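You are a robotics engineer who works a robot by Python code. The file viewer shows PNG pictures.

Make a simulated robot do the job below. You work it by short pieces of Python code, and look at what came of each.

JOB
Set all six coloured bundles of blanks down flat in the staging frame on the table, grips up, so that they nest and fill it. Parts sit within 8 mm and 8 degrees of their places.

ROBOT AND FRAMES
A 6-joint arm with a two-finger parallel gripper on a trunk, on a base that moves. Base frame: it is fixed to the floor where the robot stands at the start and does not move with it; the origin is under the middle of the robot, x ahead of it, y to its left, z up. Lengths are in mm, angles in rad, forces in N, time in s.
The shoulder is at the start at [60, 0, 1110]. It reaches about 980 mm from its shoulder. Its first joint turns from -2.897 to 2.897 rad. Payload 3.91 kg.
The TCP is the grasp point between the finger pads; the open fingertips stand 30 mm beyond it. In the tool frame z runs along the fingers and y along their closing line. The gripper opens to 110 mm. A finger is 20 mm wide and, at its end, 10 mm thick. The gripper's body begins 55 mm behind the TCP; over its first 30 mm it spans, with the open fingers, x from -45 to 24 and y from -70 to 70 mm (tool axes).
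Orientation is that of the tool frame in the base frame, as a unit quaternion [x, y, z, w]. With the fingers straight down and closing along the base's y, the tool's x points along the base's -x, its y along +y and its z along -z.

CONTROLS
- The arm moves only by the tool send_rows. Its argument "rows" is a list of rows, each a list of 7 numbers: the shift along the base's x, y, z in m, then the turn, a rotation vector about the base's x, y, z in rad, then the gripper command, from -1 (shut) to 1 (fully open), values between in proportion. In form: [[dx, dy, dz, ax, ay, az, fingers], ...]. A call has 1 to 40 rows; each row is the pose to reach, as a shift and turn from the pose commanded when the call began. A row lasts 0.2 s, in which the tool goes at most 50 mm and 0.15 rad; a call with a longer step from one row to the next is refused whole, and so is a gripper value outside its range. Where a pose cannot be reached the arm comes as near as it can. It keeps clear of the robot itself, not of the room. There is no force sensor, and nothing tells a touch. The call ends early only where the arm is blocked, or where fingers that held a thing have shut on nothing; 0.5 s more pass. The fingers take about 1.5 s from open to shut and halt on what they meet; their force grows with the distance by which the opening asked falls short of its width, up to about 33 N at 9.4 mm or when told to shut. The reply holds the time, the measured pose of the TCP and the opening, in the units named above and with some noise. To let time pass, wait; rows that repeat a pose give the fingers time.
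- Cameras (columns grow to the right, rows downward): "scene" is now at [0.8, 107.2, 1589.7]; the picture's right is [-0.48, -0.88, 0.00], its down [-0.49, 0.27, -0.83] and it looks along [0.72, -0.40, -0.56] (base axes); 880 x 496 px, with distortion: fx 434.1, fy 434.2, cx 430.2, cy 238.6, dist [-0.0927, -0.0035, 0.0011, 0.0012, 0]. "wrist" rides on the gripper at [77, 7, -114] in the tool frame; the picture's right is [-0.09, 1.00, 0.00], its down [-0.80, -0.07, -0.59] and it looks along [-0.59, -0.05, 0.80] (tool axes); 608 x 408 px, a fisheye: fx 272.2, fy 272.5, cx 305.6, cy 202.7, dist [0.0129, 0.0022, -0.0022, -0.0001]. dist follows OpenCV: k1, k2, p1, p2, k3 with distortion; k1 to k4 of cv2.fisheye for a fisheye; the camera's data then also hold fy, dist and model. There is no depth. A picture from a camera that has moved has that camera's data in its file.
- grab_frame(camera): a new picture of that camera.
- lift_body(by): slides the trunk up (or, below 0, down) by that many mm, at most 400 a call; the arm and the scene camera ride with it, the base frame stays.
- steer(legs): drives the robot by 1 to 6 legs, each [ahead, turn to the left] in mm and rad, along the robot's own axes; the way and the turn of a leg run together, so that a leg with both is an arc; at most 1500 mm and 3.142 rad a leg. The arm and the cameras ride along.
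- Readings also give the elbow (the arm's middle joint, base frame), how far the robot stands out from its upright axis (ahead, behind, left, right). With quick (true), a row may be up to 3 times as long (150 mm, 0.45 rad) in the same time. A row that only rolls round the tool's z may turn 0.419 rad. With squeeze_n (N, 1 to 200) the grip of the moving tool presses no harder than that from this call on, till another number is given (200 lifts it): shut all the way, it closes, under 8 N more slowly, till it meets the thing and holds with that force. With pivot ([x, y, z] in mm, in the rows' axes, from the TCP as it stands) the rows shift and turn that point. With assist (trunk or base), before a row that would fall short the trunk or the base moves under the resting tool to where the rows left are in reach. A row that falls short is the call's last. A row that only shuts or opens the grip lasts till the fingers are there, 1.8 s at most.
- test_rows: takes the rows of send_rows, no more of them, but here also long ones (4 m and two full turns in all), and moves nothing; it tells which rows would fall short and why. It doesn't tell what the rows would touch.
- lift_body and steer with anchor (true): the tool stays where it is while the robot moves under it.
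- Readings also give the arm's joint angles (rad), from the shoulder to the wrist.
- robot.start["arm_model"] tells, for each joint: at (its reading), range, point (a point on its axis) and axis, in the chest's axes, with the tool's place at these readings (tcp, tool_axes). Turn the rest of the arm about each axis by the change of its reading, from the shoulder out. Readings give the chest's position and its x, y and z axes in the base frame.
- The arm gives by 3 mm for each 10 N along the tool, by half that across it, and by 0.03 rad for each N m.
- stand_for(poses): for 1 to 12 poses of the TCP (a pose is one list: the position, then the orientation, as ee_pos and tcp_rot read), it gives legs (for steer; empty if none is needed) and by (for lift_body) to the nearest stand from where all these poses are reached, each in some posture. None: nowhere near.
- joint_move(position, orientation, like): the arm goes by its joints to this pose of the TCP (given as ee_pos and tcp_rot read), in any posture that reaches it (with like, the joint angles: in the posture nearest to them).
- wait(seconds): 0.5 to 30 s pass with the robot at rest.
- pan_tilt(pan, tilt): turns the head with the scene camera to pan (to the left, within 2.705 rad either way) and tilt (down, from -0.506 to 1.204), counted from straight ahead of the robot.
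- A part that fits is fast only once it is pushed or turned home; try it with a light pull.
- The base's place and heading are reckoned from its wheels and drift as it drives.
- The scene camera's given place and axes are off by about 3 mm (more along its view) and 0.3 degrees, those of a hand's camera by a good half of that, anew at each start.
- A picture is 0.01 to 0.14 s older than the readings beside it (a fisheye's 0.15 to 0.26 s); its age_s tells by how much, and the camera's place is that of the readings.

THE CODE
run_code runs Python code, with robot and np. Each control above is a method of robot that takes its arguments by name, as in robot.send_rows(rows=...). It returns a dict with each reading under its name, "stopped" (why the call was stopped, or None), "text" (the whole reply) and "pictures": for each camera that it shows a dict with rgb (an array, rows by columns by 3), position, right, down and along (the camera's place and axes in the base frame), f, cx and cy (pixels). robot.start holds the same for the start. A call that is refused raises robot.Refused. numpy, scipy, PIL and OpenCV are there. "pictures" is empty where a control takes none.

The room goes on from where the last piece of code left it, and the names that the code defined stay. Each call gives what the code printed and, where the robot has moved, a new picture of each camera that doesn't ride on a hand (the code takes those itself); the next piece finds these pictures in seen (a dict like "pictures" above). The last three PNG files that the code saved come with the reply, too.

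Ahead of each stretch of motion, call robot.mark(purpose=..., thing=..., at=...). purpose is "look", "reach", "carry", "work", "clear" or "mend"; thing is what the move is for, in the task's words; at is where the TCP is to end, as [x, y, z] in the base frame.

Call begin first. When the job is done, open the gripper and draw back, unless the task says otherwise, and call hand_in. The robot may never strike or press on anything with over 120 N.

Request:
begin()

```text
The code runs in /workdir/runs/start0.
time_s: 0.0
ee_pos: [101.5, -436.8, 1128.6]
tcp_rot: [0.0, 1.0, 0.001, 0.001]
finger_gap: 110.3
joint angles: [1.475, 0.171, 0.0, 1.958, 0.0, 1.012, -1.475]
elbow: [70.6, -105.1, 1496.7]
trunk travel left (down, up): [-535.0, 75.0]
robot x, y, heading: [0.6, -4.0, -0.003]
stands out: [260.0, 260.0, 263.0, 507.0]
chest position: [1.1, -0.4, 1110.2]
chest axes: [[1.0, 0.0001, 0.0], [-0.0001, 1.0, 0.0], [0.0, 0.0, 1.0]]
head pan, tilt: [-0.504, 0.599]
at 0 s; pictures: scene
```

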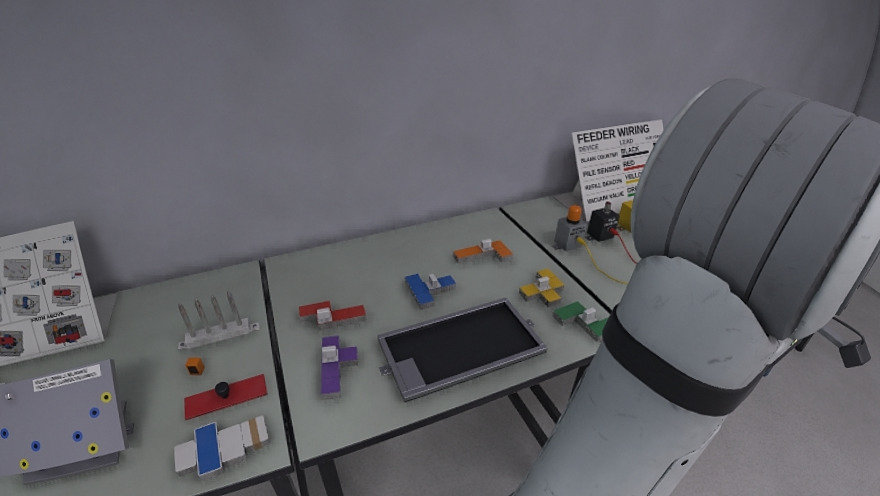

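```python
import cv2, json
from PIL import Image
s=robot.start
for k,v in s.items():
    if k!='pictures': print(k, v)
p=s['pictures']['scene']
print({k:v for k,v in p.items() if k!='rgb'})
im=p['rgb']
Image.fromarray(im[200:430,270:650]).resize((1520,920),Image.LANCZOS).save('a.png')
w=robot.grab_frame(camera='wrist')
print(w['text'])
print({k:v for k,v in w['pictures']['wrist'].items() if k!='rgb'})
Image.fromarray(w['pictures']['wrist']['rgb']).save('w.png')
```

```text
stopped None
text time_s: 0.0
ee_pos: [101.5, -436.8, 1128.6]
tcp_rot: [0.0, 1.0, 0.001, 0.001]
finger_gap: 110.3
joint angles: [1.475, 0.171, 0.0, 1.958, 0.0, 1.012, -1.475]
elbow: [70.6, -105.1, 1496.7]
trunk travel left (down, up): [-535.0, 75.0]
robot x, y, heading: [0.6, -4.0, -0.003]
stands out: [260.0, 260.0, 263.0, 507.0]
chest position: [1.1, -0.4, 1110.2]
chest axes: [[1.0, 0.0001, 0.0], [-0.0001, 1.0, 0.0], [0.0, 0.0, 1.0]]
head pan, tilt: [-0.504, 0.599]
time_s 0.0
ee_pos [101.5, -436.8, 1128.6]
tcp_rot [0.0, 1.0, 0.001, 0.001]
finger_gap 110.3
joint angles [1.475, 0.171, 0.0, 1.958, 0.0, 1.012, -1.475]
elbow [70.6, -105.1, 1496.7]
trunk travel left (down, up) [-535.0, 75.0]
robot x, y, heading [0.6, -4.0, -0.003]
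stands out [260.0, 260.0, 263.0, 507.0]
chest position [1.1, -0.4, 1110.2]
chest axes [[1.0, 0.0001, 0.0], [-0.0001, 1.0, 0.0], [0.0, 0.0, 1.0]]
head pan, tilt [-0.504, 0.599]
arm_model {'at': [1.4748, 0.17087, 0.0, 1.95808, -0.00017, 1.01264, -1.4748], 'range': [[-2.86234, 2.86234], [-1.46608, 2.05949], [0.0, 0.0], [0.03491, 2.56563], [-2.86234, 2.86234], [-2.00713, 2.00713], [-3.00197, 3.00197]], 'point': [[60.0, 0.0, -159.8], [60.0, 0.0, 0.2], [62.0, -20.3, 118.4], [70.1, -104.7, 387.9], [81.7, -224.6, 357.3], [102.1, -437.1, 224.0], [102.1, -437.1, 154.0]], 'axis': [[0.0, 0.0, -1.0], [0.9954, 0.0958, 0.0], [0.0, 0.0, 0.0], [0.9954, 0.0958, 0.0], [0.0812, -0.8444, -0.5295], [0.9954, 0.0958, -0.0001], [-0.0001, -0.0001, -1.0]], 'slides': [False, False, False, False, False, False, False], 'tcp': [102.1, -437.1, 19.0], 'tool_axes': [[-1.0, 0.0, 0.0001], [0.0, 1.0, -0.0001], [-0.0001, -0.0001, -1.0]]}
{'position': array([8.0000e-01, 1.0720e+02, 1.5897e+03]), 'right': array([-0.483 , -0.8756,  0.    ]), 'down': array([-0.4929,  0.2719, -0.8265]), 'along': array([ 0.7238, -0.3992, -0.5629]), 'f': 434.1, 'cx': 430.2, 'cy': 238.6, 'fy': 434.2, 'dist': array([-0.0927, -0.0035,  0.0011,  0.0012,  0.    ]), 'model': 'radial', 'age_s': 0.114}
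taken
{'position': array([  25.7, -430.3, 1242.9]), 'right': array([ 8.710e-02,  9.962e-01, -1.000e-04]), 'down': array([ 0.8008, -0.07  ,  0.5948]), 'along': array([ 0.5925, -0.0519, -0.8039]), 'f': 272.2, 'cx': 305.6, 'cy': 202.7, 'fy': 272.5, 'dist': array([ 0.0129,  0.0022, -0.0022, -0.0001]), 'model': 'fisheye', 'age_s': 0.17}
at 0 s; pictures: a.png, w.png
```

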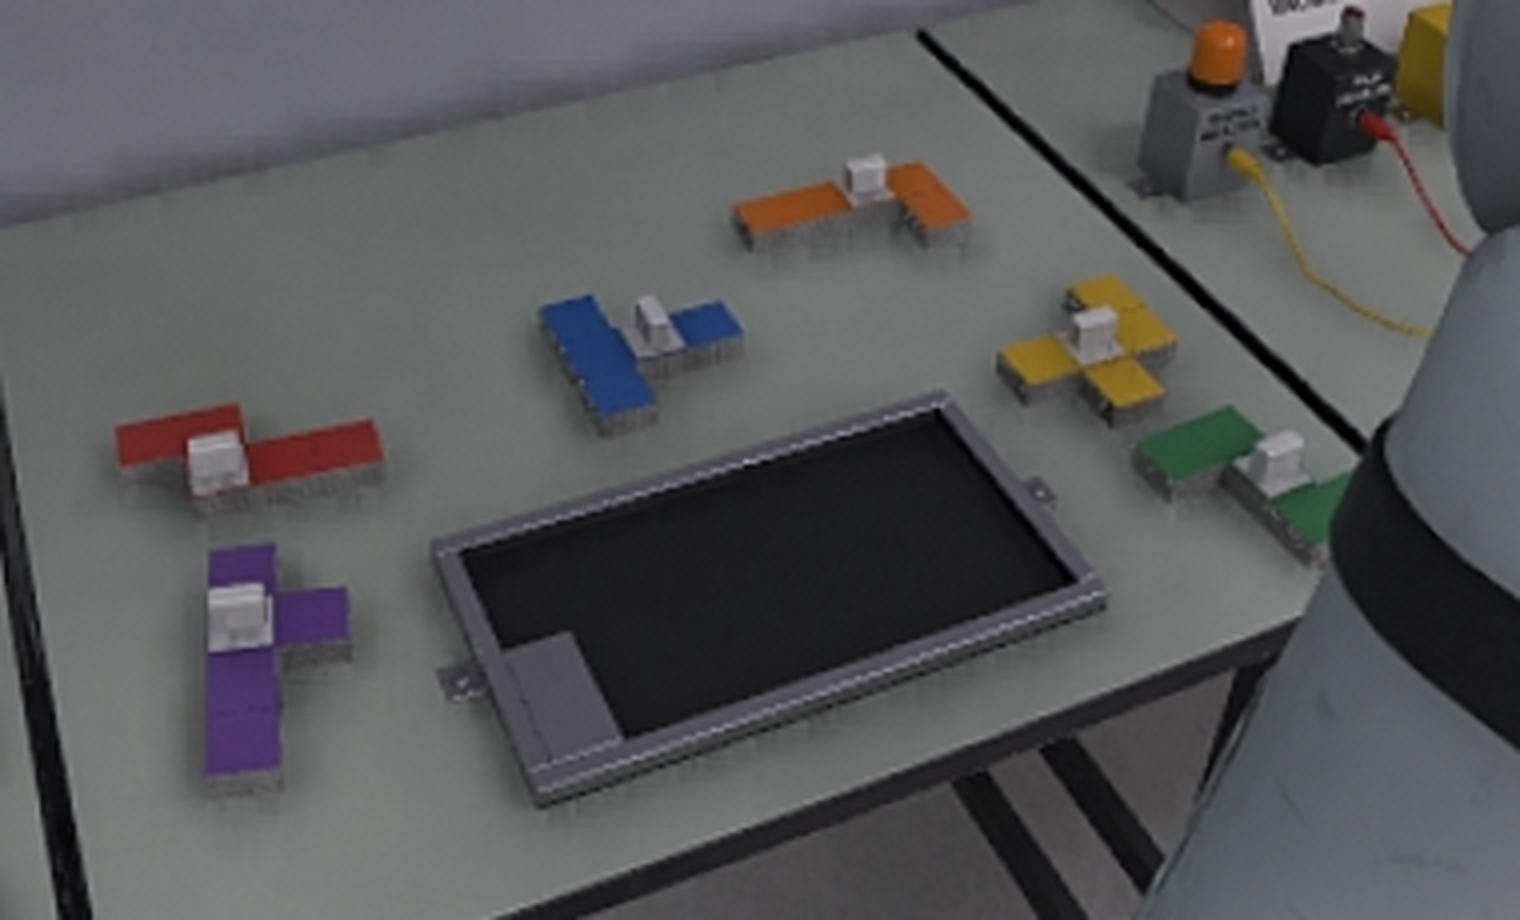

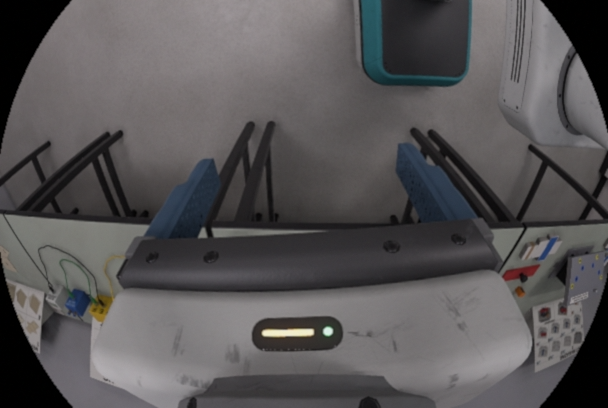

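```python
from scipy.spatial.transform import Rotation as Rot
def K(p): return np.array([[p['f'],0,p['cx']],[0,p['fy'],p['cy']],[0,0,1.]])
def Rm(p):
    R=np.array([p['right'],p['down'],p['along']],float)
    u,_,vt=np.linalg.svd(R); return u@vt
def rays(p,uv):
    uv=np.array(uv,float).reshape(-1,1,2)
    if p['model']=='fisheye': n=cv2.fisheye.undistortPoints(uv,K(p),np.array(p['dist'],float))
    else: n=cv2.undistortPointsIter(uv,K(p),np.array(p['dist'],float),None,None,(3,50,1e-9))
    d=np.c_[n.reshape(-1,2),np.ones(len(uv))]@Rm(p)
    return d/np.linalg.norm(d,axis=1)[:,None]
def proj(p,P):
    P=np.array(P,float).reshape(-1,3); c=(P-p['position'])@Rm(p).T
    D=p['dist']
    if p['model']=='fisheye':
        r=np.hypot(c[:,0],c[:,1]); th=np.arctan2(r,c[:,2])
        td=th*(1+D[0]*th**2+D[1]*th**4+D[2]*th**6+D[3]*th**8)
        x=c[:,0]/np.maximum(r,1e-9)*td; y=c[:,1]/np.maximum(r,1e-9)*td
    else:
        a=c[:,0]/c[:,2]; b=c[:,1]/c[:,2]; r2=a*a+b*b
        k=1+D[0]*r2+D[1]*r2**2+D[4]*r2**3
        x=a*k+2*D[2]*a*b+D[3]*(r2+2*a*a); y=b*k+D[2]*(r2+2*b*b)+2*D[3]*a*b
    return np.c_[x*p['f']+p['cx'],y*p['fy']+p['cy']]
def onz(p,uv,z):
    d=rays(p,uv); o=np.array(p['position']); return o+d*((z-o[2])/d[:,2])[:,None]
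def tri(obs):
    A=np.zeros((3,3));b=np.zeros(3)
    for p,uv in obs:
        d=rays(p,uv)[0]; M=np.eye(3)-np.outer(d,d); A+=M; b+=M@p['position']
    X=np.linalg.solve(A,b)
    return X,[np.round(proj(p,X)[0]-uv,1) for p,uv in obs]
def ortho(p,z,x0,x1,y0,y1,s=2,grid=None):
    # picture: up = +x, left = +y
    xs=x1-(np.arange(int((x1-x0)*s))+.5)/s; ys=y1-(np.arange(int((y1-y0)*s))+.5)/s
    X,Y=np.meshgrid(xs,ys,indexing='ij')
    uv=proj(p,np.c_[X.ravel(),Y.ravel(),np.full(X.size,z)]).astype(np.float32)
    o=cv2.remap(np.ascontiguousarray(p['rgb']),uv[:,0].reshape(X.shape),uv[:,1].reshape(X.shape),cv2.INTER_CUBIC)
    if grid:
        for x in range(int(np.ceil(x0/grid))*grid,int(x1),grid):
            r=int((x1-x)*s); cv2.line(o,(0,r),(12,r),(255,255,0),1); cv2.putText(o,str(x),(14,r+4),0,.4,(255,255,0))
        for y in range(int(np.ceil(y0/grid))*grid,int(y1),grid):
            c=int((y1-y)*s); cv2.line(o,(c,0),(c,12),(255,255,0),1); cv2.putText(o,str(y),(c-14,24),0,.4,(255,255,0))
    return o
def snap(cam,n=6):
    ps=[robot.grab_frame(camera=cam)['pictures'][cam] for i in range(n)]
    p=dict(ps[-1]); p['rgb']=np.clip(np.mean([q['rgb'].astype(float) for q in ps],0)+.5,0,255).astype(np.uint8)
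    for k in ['position','right','down','along']: p[k]=np.mean([q[k] for q in ps],0)
    return p
def crop(p,x0,y0,x1,y1,s,name):
    Image.fromarray(p['rgb'][y0:y1,x0:x1]).resize(((x1-x0)*s,(y1-y0)*s),Image.BICUBIC).save(name)
S0=snap('scene'); W0=snap('wrist')
crop(S0,150,330,350,496,6,'a.png'); crop(W0,480,200,608,320,8,'b.png')
```

```text
at 0 s; pictures: a.png, b.png
```

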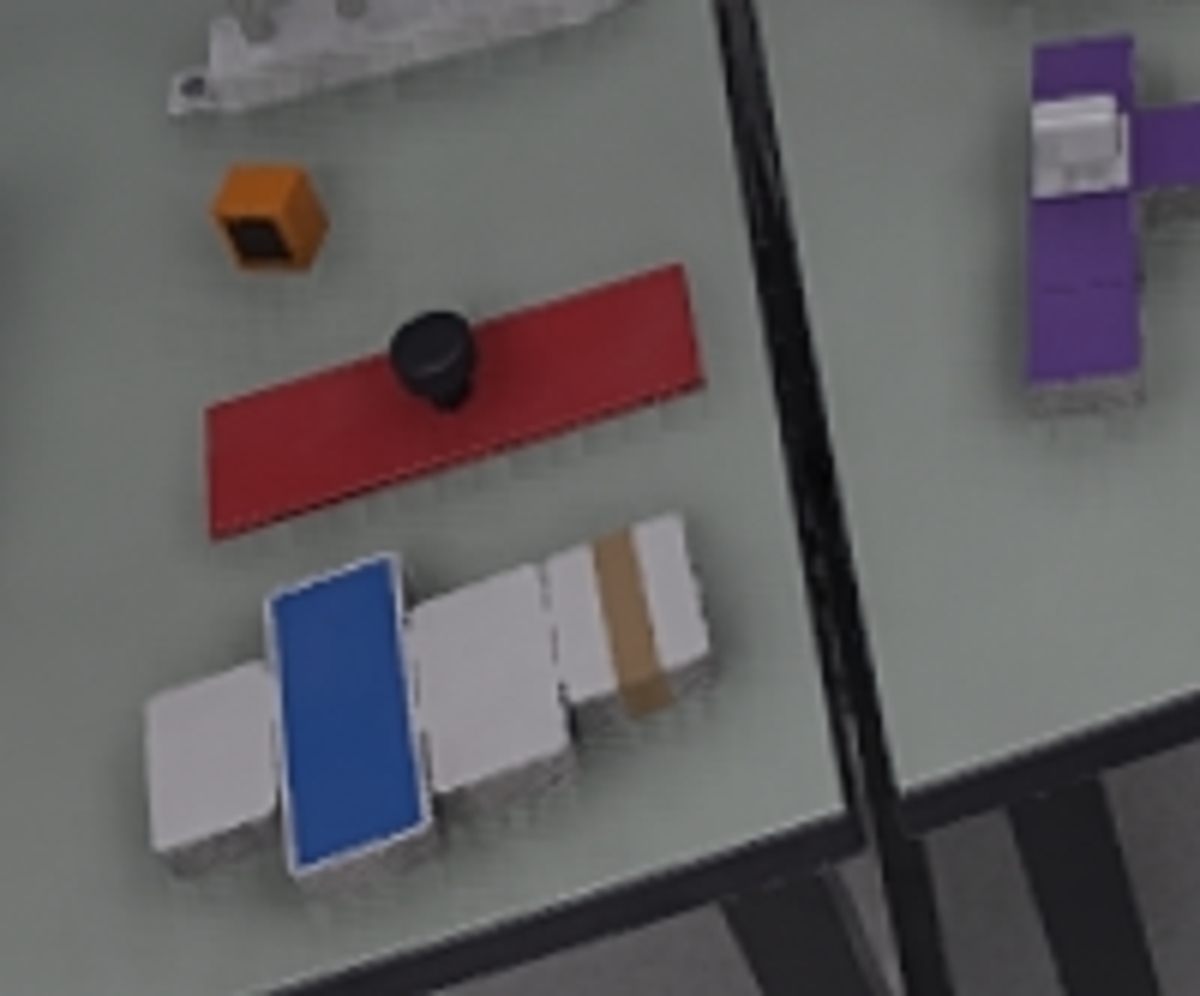

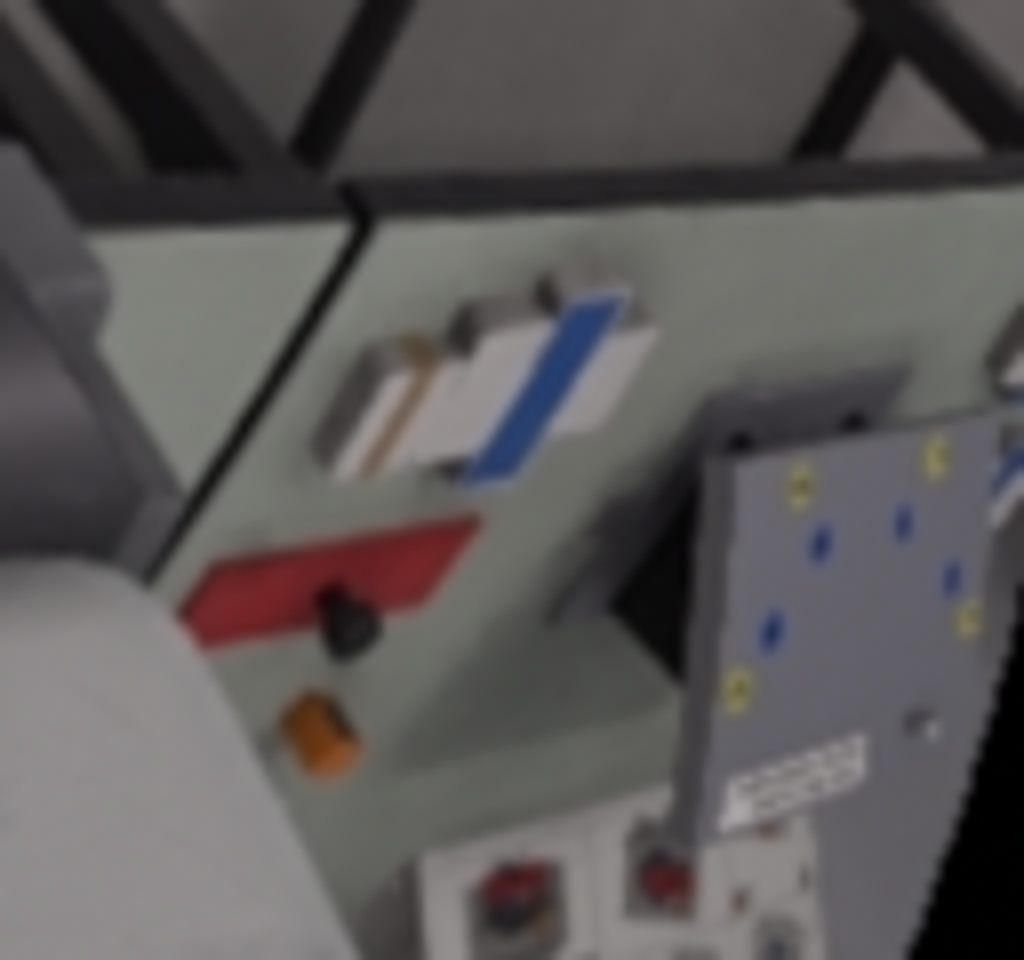

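```python
def c2(x0,y0,s,u,v): return np.array([x0+(u+.5)/s-.5,y0+(v+.5)/s-.5])
for a,b in [((900,793),(355,222)),((846,808),(380,219)),((212,540),(485,515)),((704,381),(215,563)),((206,410),(425,603))]:
    print(tri([(S0,c2(150,330,6,*a)),(W0,c2(480,200,8,*b))]))
```

```text
(array([470.81054308, 121.84046649, 819.91097065]), [array([-0., -0.]), array([ 0., -0.])])
(array([474.61659059, 138.33961094, 817.35446235]), [array([0. , 0.2]), array([-0. ,  0.1])])
(array([658.6872399 , 308.10335336, 824.09662773]), [array([ 0., -0.]), array([ 0., -0.])])
(array([647.87578579, 141.60196244, 823.55457936]), [array([-0. ,  0.1]), array([-0.,  0.])])
(array([714.86976632, 305.10185477, 824.74336191]), [array([ 0. , -0.1]), array([ 0., -0.])])
at 0 s; pictures: none, as the robot has not moved
```

```python
Image.fromarray(ortho(S0,840,430,1100,-800,150,1.6,50)).save('a.png')
```

```text
at 0 s; pictures: a.png
```

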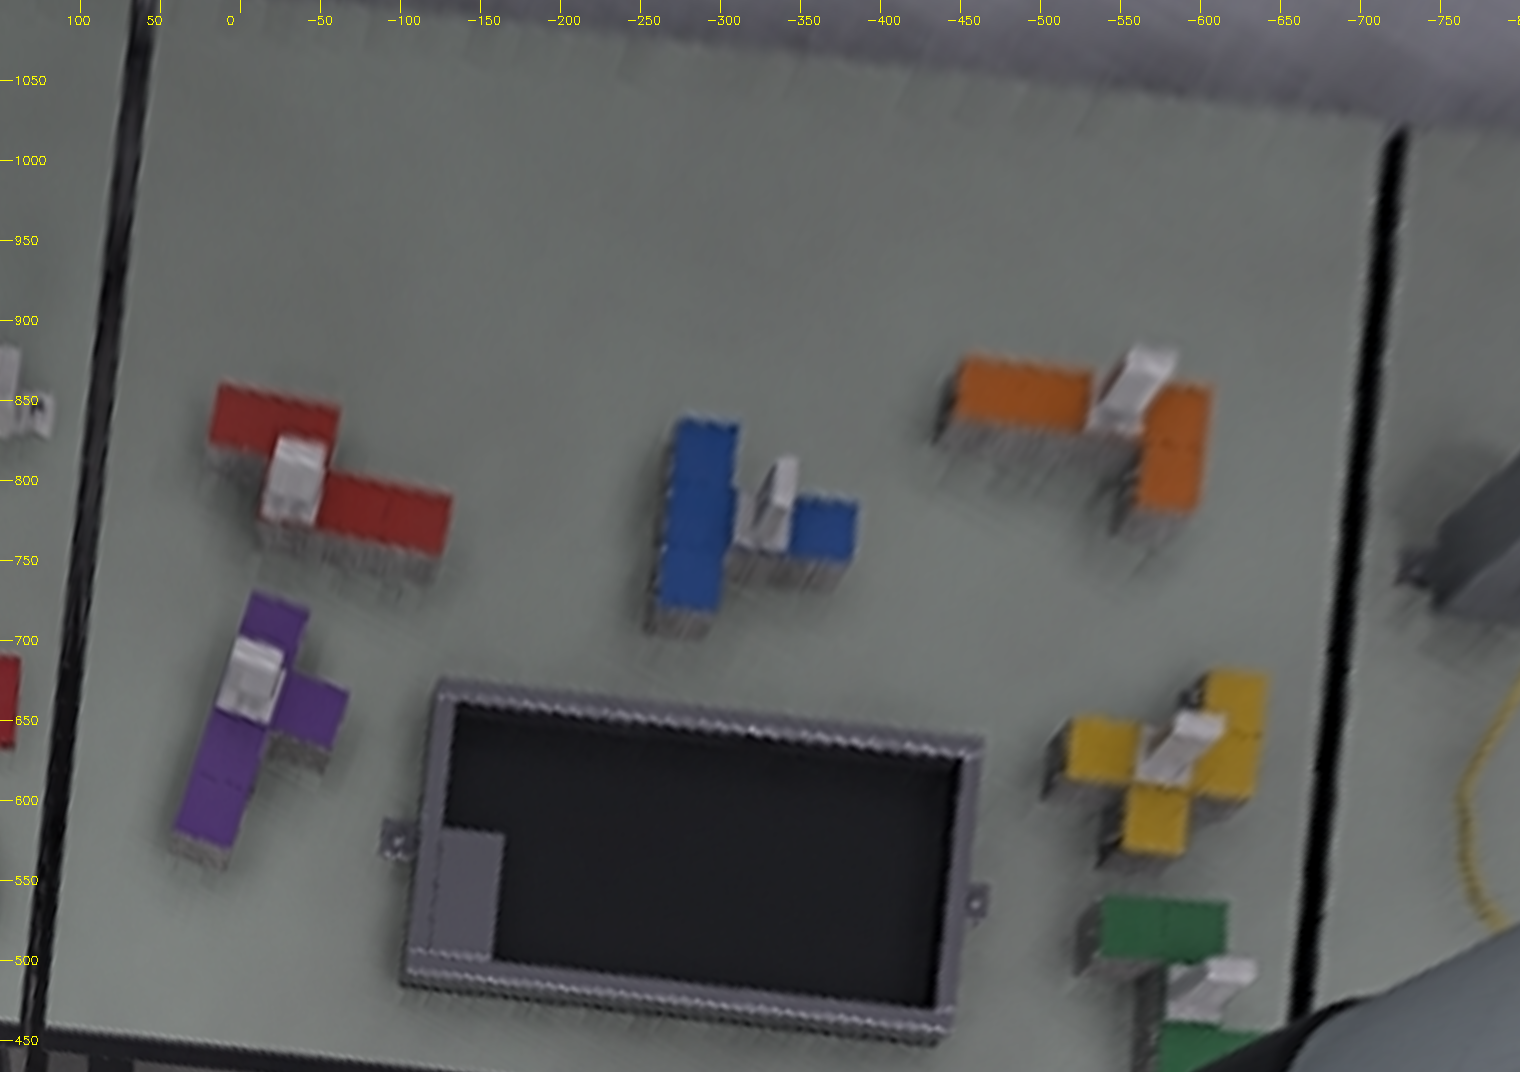

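```python
shapes={'red':["XX..",".GXX"],'purple':["X.","GX","X.","X."],'blue':["X..","XGX","X.."],'orange':["XXGX","...X"],'yellow':["..X","XGX",".X."],'green':["XX.",".G.",".XX"]}
cells={}
for n,s_ in shapes.items():
    g=[(r,c) for r,l in enumerate(s_) for c,ch in enumerate(l) if ch=='G'][0]
    cells[n]=[(r-g[0],c-g[1]) for r,l in enumerate(s_) for c,ch in enumerate(l) if ch!='.']
def rot(cs,k):
    for i in range(k%4): cs=[(-c,r) for r,c in cs]  # CCW seen from above
    return cs
free={(r,c) for r in range(4) for c in range(8)}-{(2,0),(3,0)}
sols=[]
def solve(free,left,pl):
    if not left: sols.append(dict(pl)); return
    t=min(free,key=lambda a:(a[1],a[0]))
    for n in left:
        for k in range(4):
            cs=rot(cells[n],k)
            for a in cs:
                g=(t[0]-a[0],t[1]-a[1]); S={(g[0]+r,g[1]+c) for r,c in cs}
                if S<=free: solve(free-S,[m for m in left if m!=n],pl+[(n,(k,g))])
solve(free,list(shapes),[])
for so in sols:
    G=[['#']*8 for _ in range(4)]
    for n,(k,g) in so.items():
        for r,c in rot(cells[n],k): G[g[0]+r][g[1]+c]=n[0].upper() if (r,c)==(0,0) else n[0]
    print(so); print('\n'.join(' '.join(l) for l in G))
crop(S0,290,290,380,405,10,'a.png'); crop(S0,395,230,525,315,10,'b.png'); crop(S0,510,260,620,345,10,'c.png')
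```

```text
{'red': (2, (0, 2)), 'green': (0, (2, 1)), 'yellow': (0, (2, 3)), 'orange': (0, (0, 5)), 'blue': (1, (2, 5)), 'purple': (2, (2, 7))}
r r R o o O o p
g g r r y b o p
# G y Y y B p P
# g g y b b b p
{'red': (2, (0, 2)), 'green': (2, (2, 1)), 'yellow': (0, (2, 3)), 'orange': (0, (0, 5)), 'blue': (1, (2, 5)), 'purple': (2, (2, 7))}
r r R o o O o p
g g r r y b o p
# G y Y y B p P
# g g y b b b p
at 0 s; pictures: a.png, b.png, c.png
```

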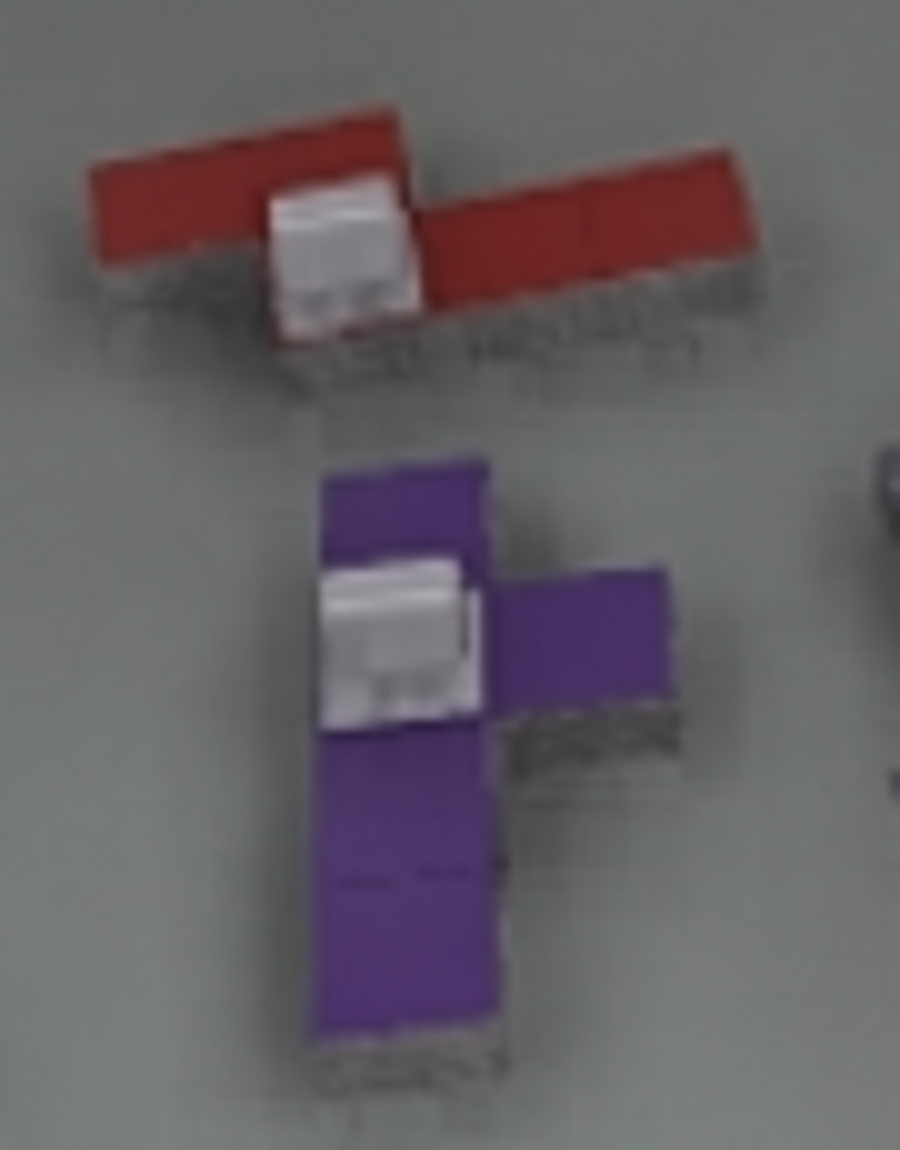

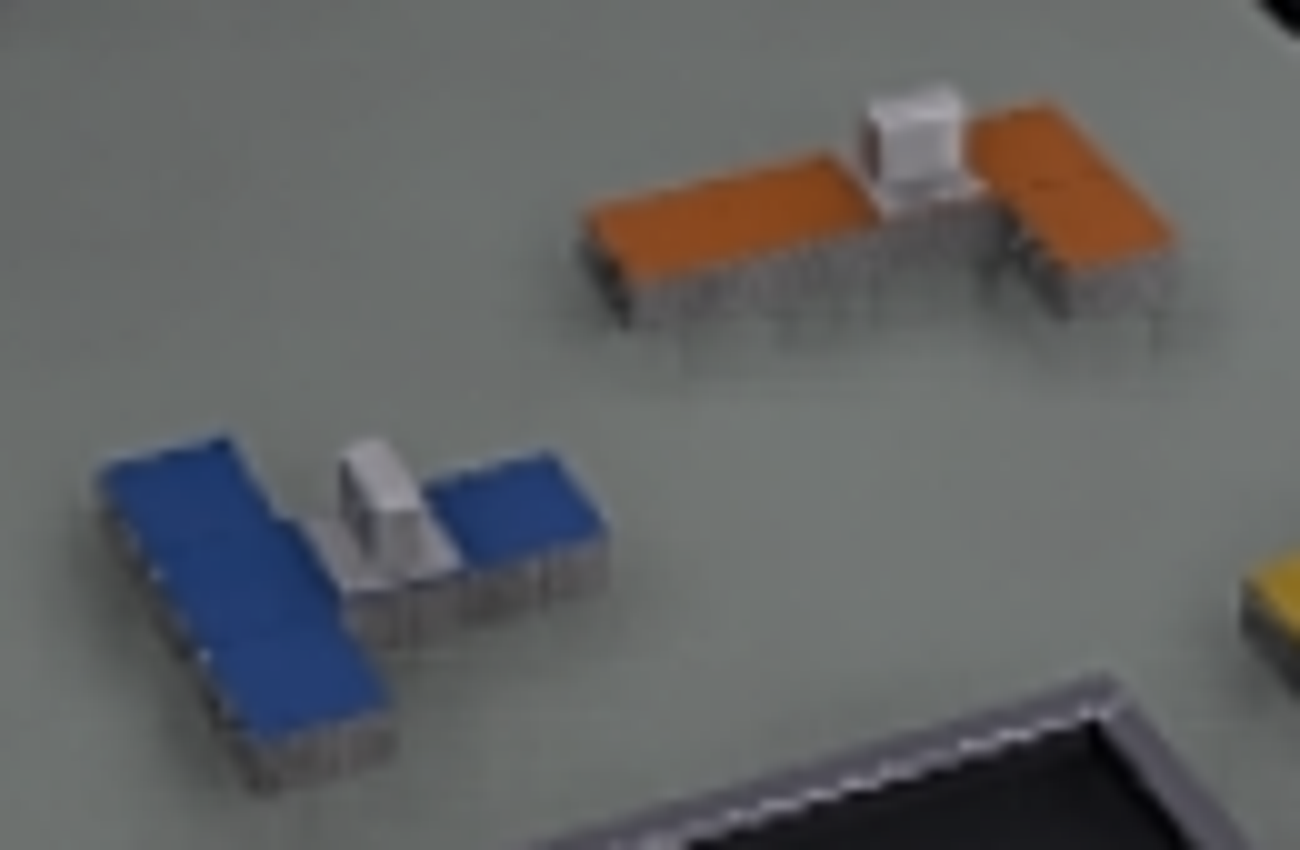

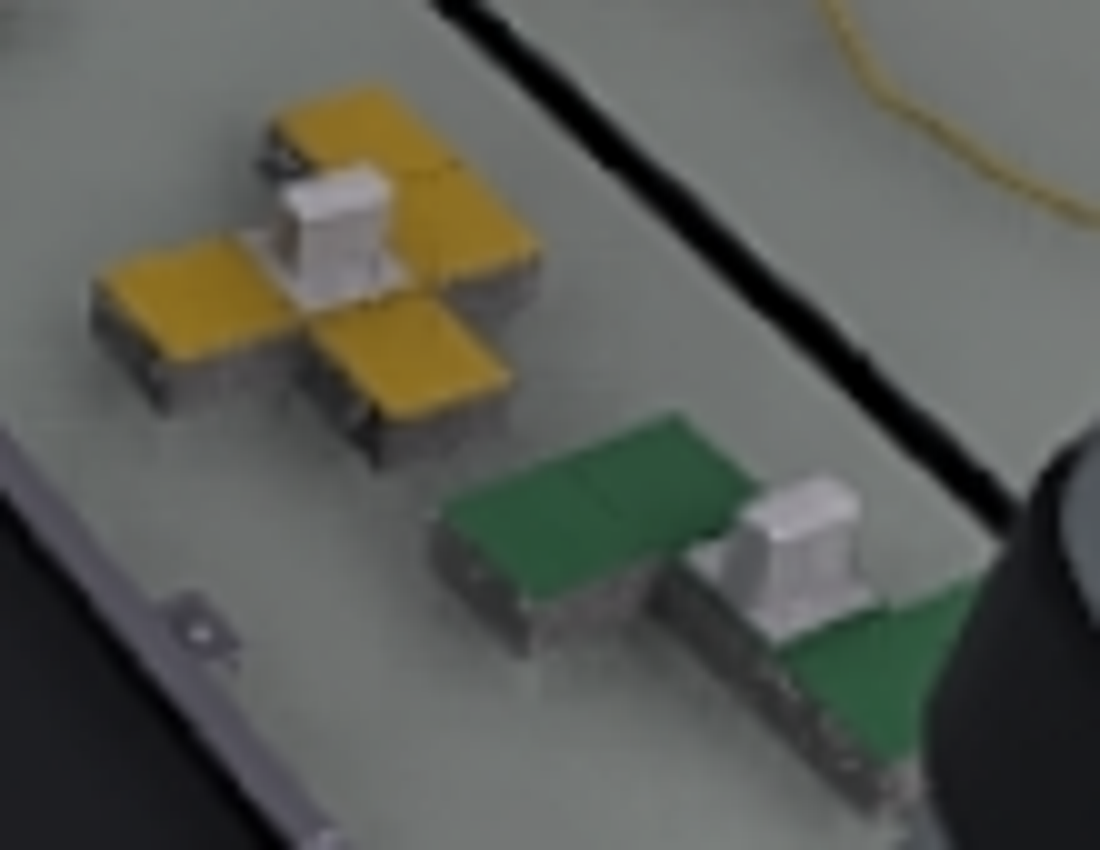

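```python
from scipy.optimize import least_squares
from scipy.ndimage import map_coordinates, gaussian_filter1d
sol=sols[0]
def R2(t): return np.array([[np.cos(t),-np.sin(t)],[np.sin(t),np.cos(t)]])
def edges(n,m=5,lim=.33):
    # samples on the outline: (cell-unit point, outward normal); piece x = -row, y = -col
    cs={(-r,-c) for r,c in cells[n]}; P=[];N=[]
    for c in cs:
        for d in [(1,0),(-1,0),(0,1),(0,-1)]:
            if (c[0]+d[0],c[1]+d[1]) in cs or c==(0,0): continue
            for t in np.linspace(-lim,lim,m):
                P.append([c[0]+d[0]*.5-d[1]*t,c[1]+d[1]*.5+d[0]*t]); N.append(d)
    return np.array(P),np.array(N,float)
def outline(n):
    cs={(-r,-c) for r,c in cells[n]}; L=[]
    for c in cs:
        for d in [(1,0),(-1,0),(0,1),(0,-1)]:
            if (c[0]+d[0],c[1]+d[1]) in cs: continue
            L.append(([[c[0]+d[0]*.5-d[1]*t,c[1]+d[1]*.5+d[0]*t] for t in np.linspace(-.47,.47,6)],d))
    return L
def w3(pose,L,z): return np.c_[np.array(L)@R2(pose[2]).T+pose[:2],np.full(len(L),z)]
def samp(img,uv): return np.stack([map_coordinates(img[...,k].astype(float),[uv[:,1],uv[:,0]],order=1,mode='nearest') for k in range(3)],-1)
init={'red':[790,-33,np.radians(-10)],'purple':[672,-6,np.radians(-18)],'blue':[773,-325,np.radians(-6)],'orange':[846,-548,np.radians(-7)],'yellow':[627,-577,np.radians(-6)],'green':[480,-595,np.radians(-2)]}
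def chroma(v): return v-v.mean(-1,keepdims=True)
def find_edges(p,n,pose,z,a,g,rng=6,m=5):
    P,N=edges(n,m); out=[]
    ts=np.arange(-rng,rng+.01,.25)
    for q,d in zip(P,N):
        uv=proj(p,w3(pose,q*a-d*g+ts[:,None]*d,z))
        H,W=p['rgb'].shape[:2]
        if uv.min()<2 or uv[:,0].max()>W-3 or uv[:,1].max()>H-3: continue
        v=samp(p['rgb'],uv); ch=chroma(v); ci=ch[:4].mean(0)
        if np.linalg.norm(ci)<18 or ci@COL[n]/np.linalg.norm(ci)<.9: continue
        f=ch@ci/(ci@ci); lo=f[-4:].mean()
        if lo>.3: continue
        h=(1+lo)/2; i=np.argmax(f<h)
        if i==0: continue
        t=(f[i-1]-h)/(f[i-1]-f[i]); out.append((q,d,uv[i-1]*(1-t)+uv[i]*t))
    return [np.array(x) for x in zip(*out)] if out else None
COL={}
for n in init:
    c=[(-r*40,-c*40) for r,c in cells[n] if (r,c)!=(0,0)]
    v=np.median(chroma(samp(S0['rgb'],proj(S0,w3(np.array(init[n]),c,840)))),0); COL[n]=v/np.linalg.norm(v)
def fit1(p,n,pose,z,a=40,g=1,free=False,rng=7):
    pose=np.array(pose,float)
    for it in range(3):
        q,d,uv=find_edges(p,n,pose,z,a,g,rng); X=onz(p,uv,z)[:,:2]
        def res(v):
            A,G=(v[3],v[4]) if free else (a,g)
            return (((X-v[:2])@R2(v[2])-q*A)*d).sum(1)+G
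        r=least_squares(res,np.r_[pose,a,g] if free else pose,loss='soft_l1',f_scale=.4); pose=r.x[:3]
        if free: a,g=r.x[3:]
    return pose,a,g,len(q),np.median(abs(r.fun))
P0={}
for n in init:
    pose,a,g,k,e=fit1(S0,n,init[n],840,free=True); P0[n]=pose
    print(n,pose[:2].round(1),np.degrees(pose[2]).round(1),round(a,2),round(g,2),k,round(e,2))
def quat(psi): return (Rot.from_euler('z',psi)*Rot.from_quat([0,1,0,0])).as_quat()
F=np.array([568,-284,np.radians(-5.8)])
def target(n,F,a=40):
    k,(r,c)=sol[n]; return np.r_[F[:2]+R2(F[2])@np.array([(1.5-r)*a,(3.5-c)*a]),F[2]+k*np.pi/2]
poses=[[*P0[n][:2],878,*quat(P0[n][2]+(0 if n=='blue' else np.pi/2))] for n in P0]+[[*target(n,F)[:2],878,*quat(F[2]+np.pi/2)] for n in P0]
print(robot.stand_for(poses=[[float(x) for x in q] for q in poses])['text'])
Image.fromarray(ortho(W0,0,-200,1300,-1100,500,.6,100)).save('a.png')
```

```text
red [790.9 -33.1] -11.5 39.93 1.05 49 0.11
purple [668.7  -7.3] -18.6 39.83 0.82 54 0.12
blue [ 773.3 -326. ] -6.5 39.92 1.06 50 0.1
orange [ 845.6 -547.2] -7.5 40.01 1.18 50 0.14
yellow [ 626.3 -577.1] -6.8 39.94 1.05 54 0.17
green [ 478.4 -595.2] -3.0 39.8 1.06 33 0.11
legs: [[0.0, -0.983], [270.4, 0.0], [0.0, 0.983]]
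by: 0.0
at 0 s; pictures: scene, a.png
```

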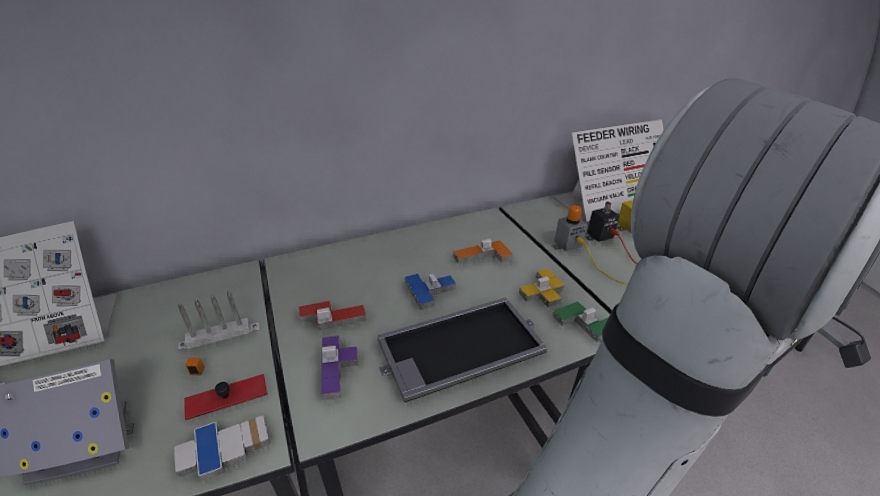

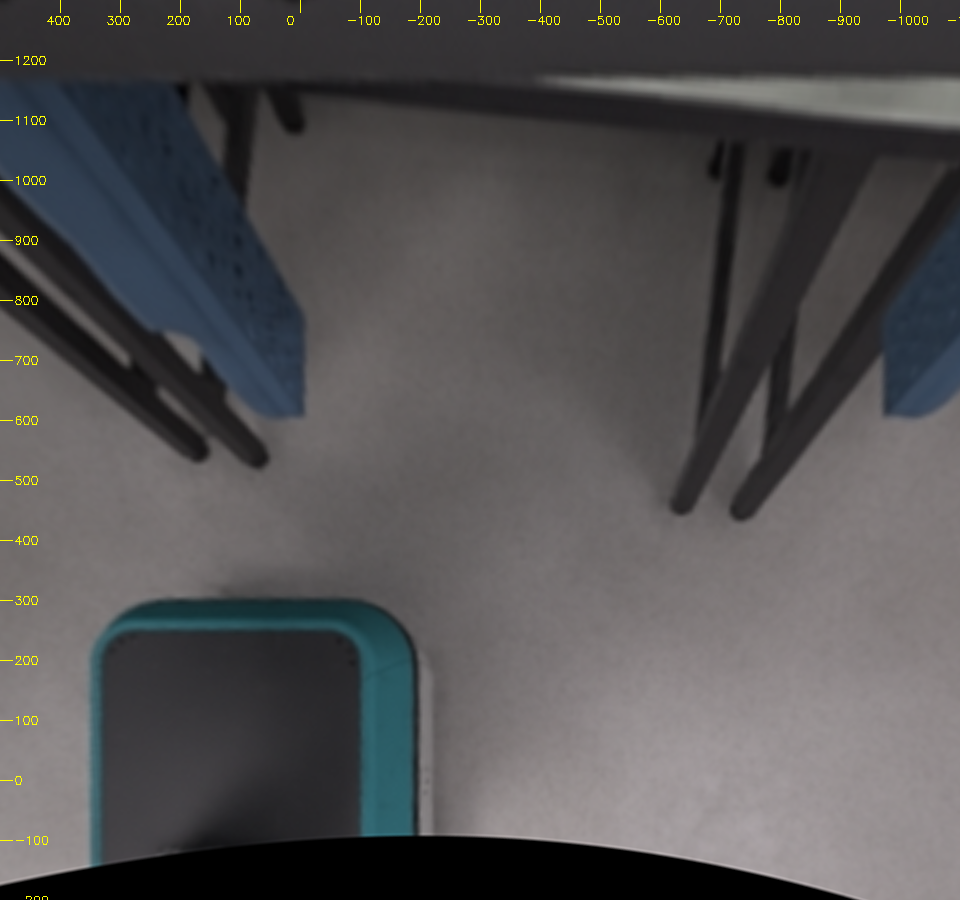

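```python
AM=robot.start['arm_model']
def fk(q):
    R=np.eye(3);t=np.zeros(3)
    for i in range(7):
        ax=np.array(AM['axis'][i]); 
        if not ax.any(): continue
        Ri=Rot.from_rotvec(ax/np.linalg.norm(ax)*(q[i]-AM['at'][i])).as_matrix(); pt=np.array(AM['point'][i])
        t=t+R@(pt-Ri@pt); R=R@Ri
    return R@AM['tcp']+t, R@np.array(AM['tool_axes']).T
def ik(P,psi,base):
    Rb=Rot.from_euler('z',base[2]).as_matrix(); Pl=Rb.T@(np.array(P)-[base[0],base[1],1110]); Rl=Rb.T@Rot.from_quat(quat(psi)).as_matrix()
    q1=-np.arctan2(Pl[1],Pl[0]-60)
    def f(v):
        p_,R=fk(np.insert(v,2,0)); return np.r_[p_-Pl,300*Rot.from_matrix(R@Rl.T).as_rotvec()]
    r=least_squares(f,[q1,.7,1.6,0,.8,-(psi-base[2])-q1]); return r.x.round(2),round(r.cost,2)
base=[160,-250,-.1]
for n in P0:
    print(n,ik([*P0[n][:2],878],P0[n][2]+(0 if n=='blue' else -np.pi/2),base),ik([*target(n,F)[:2],878],F[2]+np.pi/2,base))
def drive(legs,s=(0.6,-4,-.003)):
    x,y,h=s
    for d,t in legs:
        c=d if abs(t)<1e-6 else 2*d/t*np.sin(t/2); x+=c*np.cos(h+t/2); y+=c*np.sin(h+t/2); h+=t
    return x,y,h
legs=[[30,-1.09],[242,0],[30,.99]]; print(drive(legs))
crop(S0,372,290,552,408,8,'a.png')
```

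```text
red (array([-0.47,  0.9 ,  1.51, -0.  ,  0.74,  2.14]), np.float64(0.0)) (array([-0.16,  0.6 ,  2.21,  0.  ,  0.34, -1.41]), np.float64(0.0))
purple (array([-0.61,  0.73,  1.89,  0.  ,  0.53,  2.4 ]), np.float64(0.0)) (array([ 0.38,  0.53,  2.38,  0.  ,  0.22, -1.95]), np.float64(0.0))
blue (array([ 0.03,  0.8 ,  1.73,  0.  ,  0.62, -0.01]), np.float64(0.0)) (array([ 0.16,  0.51,  2.45,  0.  ,  0.18, -1.73]), np.float64(0.0))
orange (array([ 0.34,  1.07,  1.13, -0.  ,  0.94,  1.27]), np.float64(0.0)) (array([ 0.13,  0.6 ,  2.21,  0.  ,  0.33, -1.7 ]), np.float64(0.0))
yellow (array([0.57, 0.74, 1.87, 0.  , 0.54, 1.02]), np.float64(0.0)) (array([-0.08,  0.51,  2.45,  0.  ,  0.18, -1.49]), np.float64(0.0))
green (array([0.82, 0.61, 2.17, 0.  , 0.36, 0.7 ]), np.float64(0.0)) (array([-0.31,  0.53,  2.41,  0.  ,  0.21, -1.26]), np.float64(0.0))
(np.float64(160.02905809217302), np.float64(-249.97402064901854), -0.10299999999999998)
at 0 s; pictures: a.png
```

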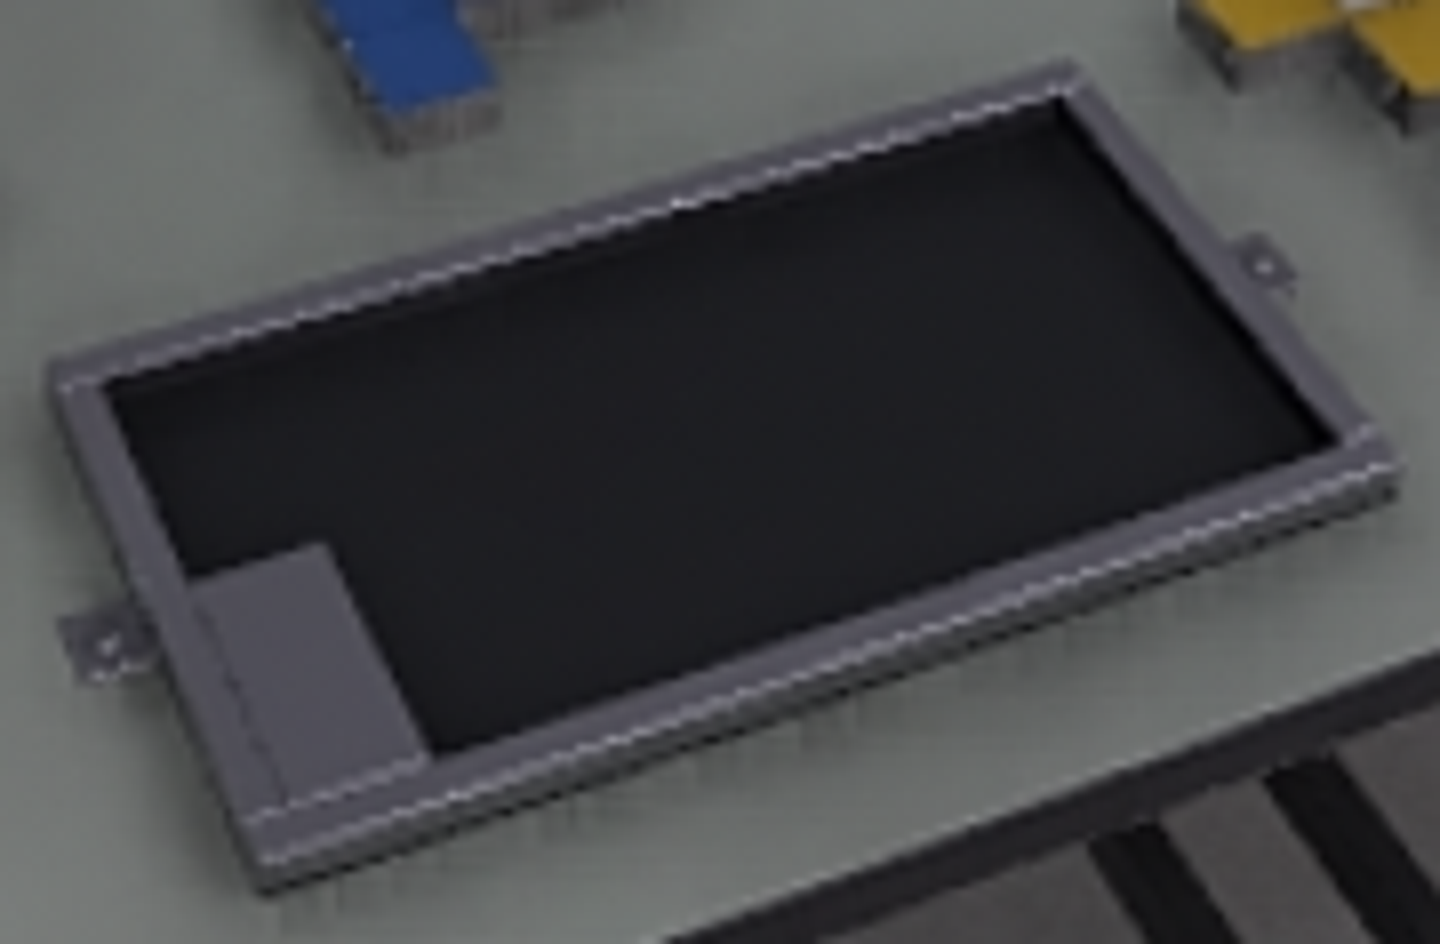

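```python
legs=[[25,-1.14],[245,0],[25,1.04]]; b=drive(legs); print(b)
e=R2(b[2])@np.array([101.5,-436.8])+b[:2]
robot.mark(purpose='reach',thing='bundles of blanks on the table',at=[float(e[0]),float(e[1]),1128.6])
r=robot.steer(legs=legs); print(r['text'])
robot.mark(purpose='look',thing='bundles of blanks and staging frame',at=[float(x) for x in r['ee_pos']])
r=robot.pan_tilt(pan=-0.2,tilt=0.98); print(r['text'])
S1=snap('scene',8)
print({k:v for k,v in S1.items() if k!='rgb'})
Image.fromarray(ortho(S1,840,380,950,-750,100,1.8,50)).save('a.png')
```

```text
(np.float64(141.53069790841553), np.float64(-253.69121190489895), -0.10299999999999976)
time_s: 8.2
ee_pos: [203.7, -683.4, 1128.2]
tcp_rot: [0.045, 0.999, 0.001, 0.001]
finger_gap: 110.3
joint angles: [1.477, 0.171, 0.0, 1.96, 0.0, 1.012, -1.477]
elbow: [200.0, -349.7, 1498.5]
trunk travel left (down, up): [-535.0, 75.0]
robot x, y, heading: [137.9, -240.1, -0.093]
stands out: [260.0, 260.0, 263.0, 507.0]
chest position: [141.1, -239.4, 1109.7]
chest axes: [[0.996, -0.0893, 0.0003], [0.0893, 0.996, -0.0002], [-0.0003, 0.0002, 1.0]]
head pan, tilt: [-0.504, 0.599]
time_s: 9.4
ee_pos: [204.1, -683.6, 1128.1]
tcp_rot: [0.045, 0.999, 0.001, 0.0]
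finger_gap: 110.3
joint angles: [1.475, 0.171, 0.0, 1.96, 0.0, 1.012, -1.477]
elbow: [200.0, -349.7, 1498.5]
trunk travel left (down, up): [-535.0, 75.0]
robot x, y, heading: [137.9, -240.1, -0.093]
stands out: [260.0, 260.0, 263.0, 507.0]
chest position: [141.4, -239.6, 1109.7]
chest axes: [[0.996, -0.0892, 0.0], [0.0892, 0.996, 0.0], [0.0, 0.0, 1.0]]
head pan, tilt: [-0.202, 0.977]
{'position': array([ 146.6, -103.3, 1559.1]), 'right': array([-0.2869, -0.958 ,  0.    ]), 'down': array([-0.7946,  0.238 , -0.5586]), 'along': array([ 0.5351, -0.1602, -0.8295]), 'f': 434.1, 'cx': 430.2, 'cy': 238.6, 'fy': 434.2, 'dist': array([-0.0927, -0.0035,  0.0011,  0.0012,  0.    ]), 'model': 'radial', 'age_s': 0.114}
at 9 s; pictures: scene, a.png
```

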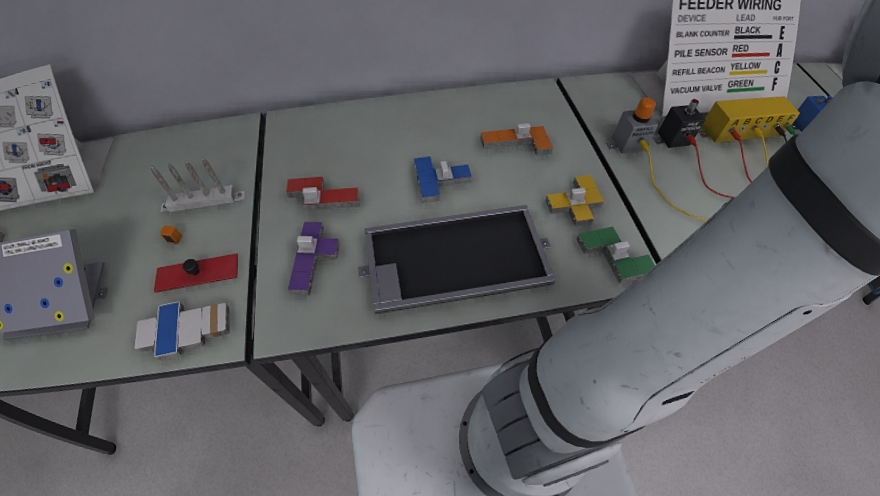

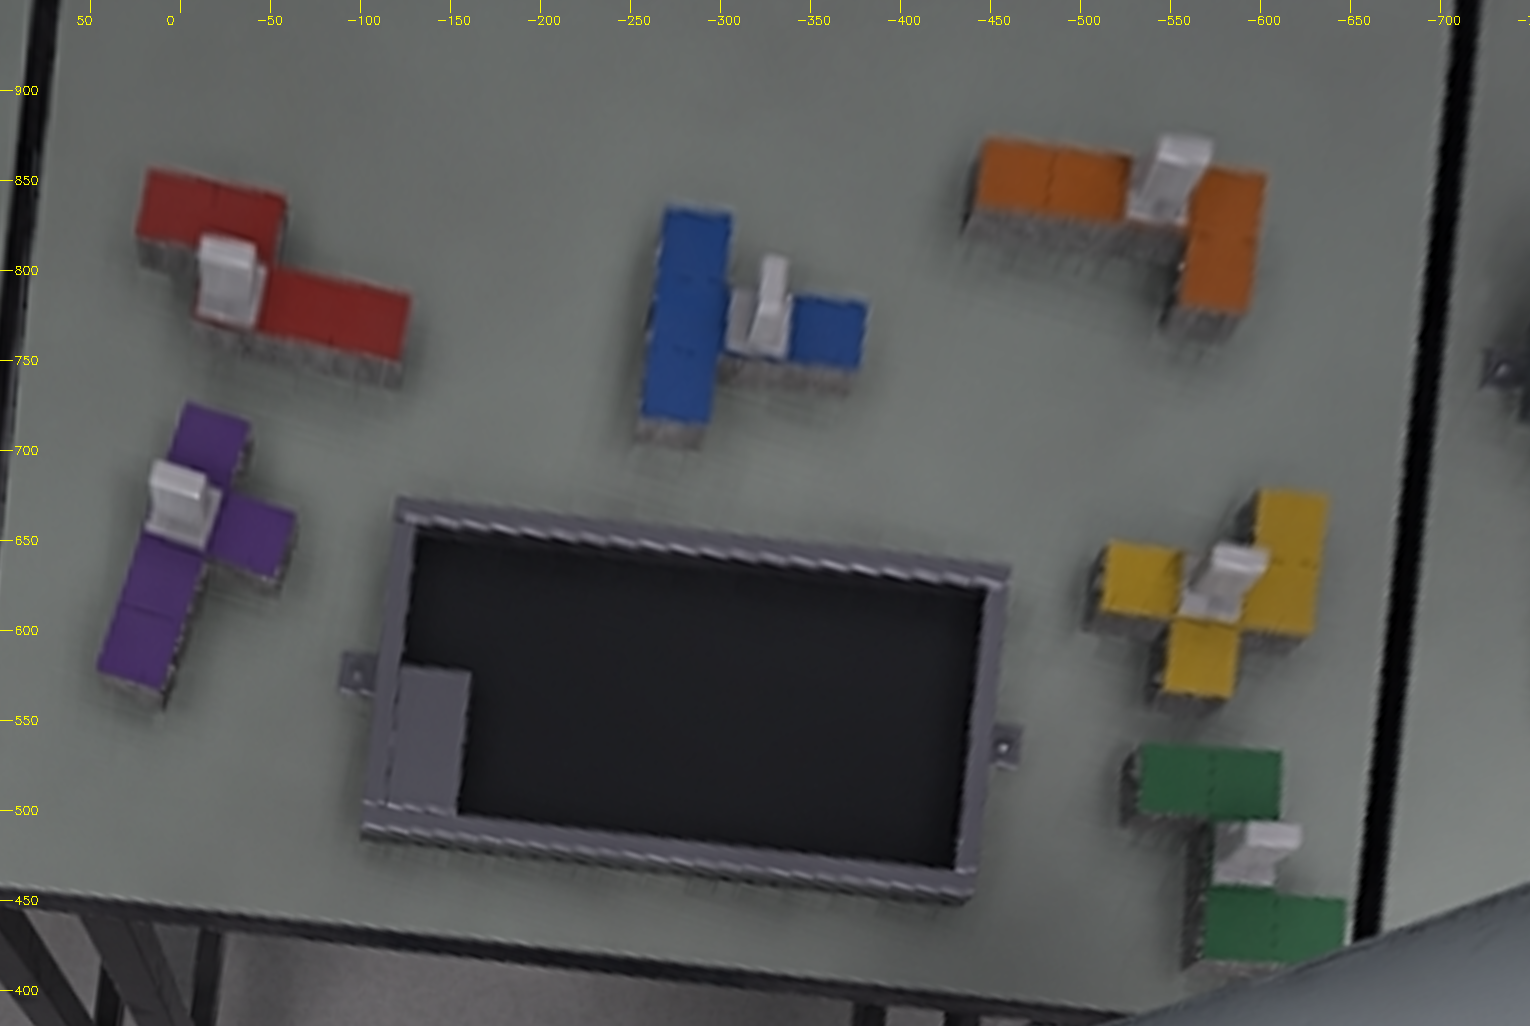

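```python
P1={}
for n in init:
    pose,a,g,k,e=fit1(S1,n,P0[n]+[-4,3,0],840,free=True); P1[n]=pose
    print(n,pose[:2].round(1),np.degrees(pose[2]).round(1),round(a,2),round(g,2),k,round(e,2))
def box(pose,lx,ly,z0,z1):
    c=[[lx/2,ly/2],[lx/2,-ly/2],[-lx/2,-ly/2],[-lx/2,ly/2],[lx/2,ly/2]]
    A=w3(pose,c,z0);B=w3(pose,c,z1); return [A,B]+[np.array([A[i],B[i]]) for i in range(4)]
def plines(n,pose,z,a=40,g=1): return [w3(pose,np.array(L)*a-np.array(d)*g,z) for L,d in outline(n)]
def overlay(p,lines,x0,y0,x1,y1,s,name=None,col=(0,255,255)):
    im=np.array(Image.fromarray(p['rgb'][y0:y1,x0:x1]).resize(((x1-x0)*s,(y1-y0)*s),Image.BICUBIC))
    for L in lines:
        L=np.concatenate([np.linspace(L[i],L[i+1],8) for i in range(len(L)-1)])
        uv=(proj(p,L)-[x0,y0]+.5)*s-.5
        cv2.polylines(im,[np.round(uv*16).astype(np.int32)],False,col,1,cv2.LINE_AA,4)
    if name: Image.fromarray(im).save(name)
    return im
ims=[]
for n in init:
    u,v=proj(S1,[*P1[n][:2],848])[0].astype(int)
    lx,ly=(28,12) if n=='blue' else (12,28)
    ims.append(overlay(S1,box(P1[n],lx,ly,842,870)+plines(n,P1[n],840)+plines(n,P1[n],820),u-20,v-20,u+20,v+20,12))
Image.fromarray(np.vstack([np.hstack(ims[:3]),np.hstack(ims[3:])])).save('a.png')
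```

```text
red [787.4 -28.7] -11.5 39.87 1.05 50 0.14
purple [665.6  -2.7] -18.8 39.74 0.84 55 0.11
blue [ 769.9 -321.3] -6.6 39.81 0.91 50 0.12
orange [ 842.  -542.7] -7.6 39.88 1.05 50 0.11
yellow [ 622.9 -572.4] -6.9 39.84 0.96 55 0.1
green [ 475.1 -590.6] -3.2 40.0 1.26 47 0.11
at 9 s; pictures: a.png
```

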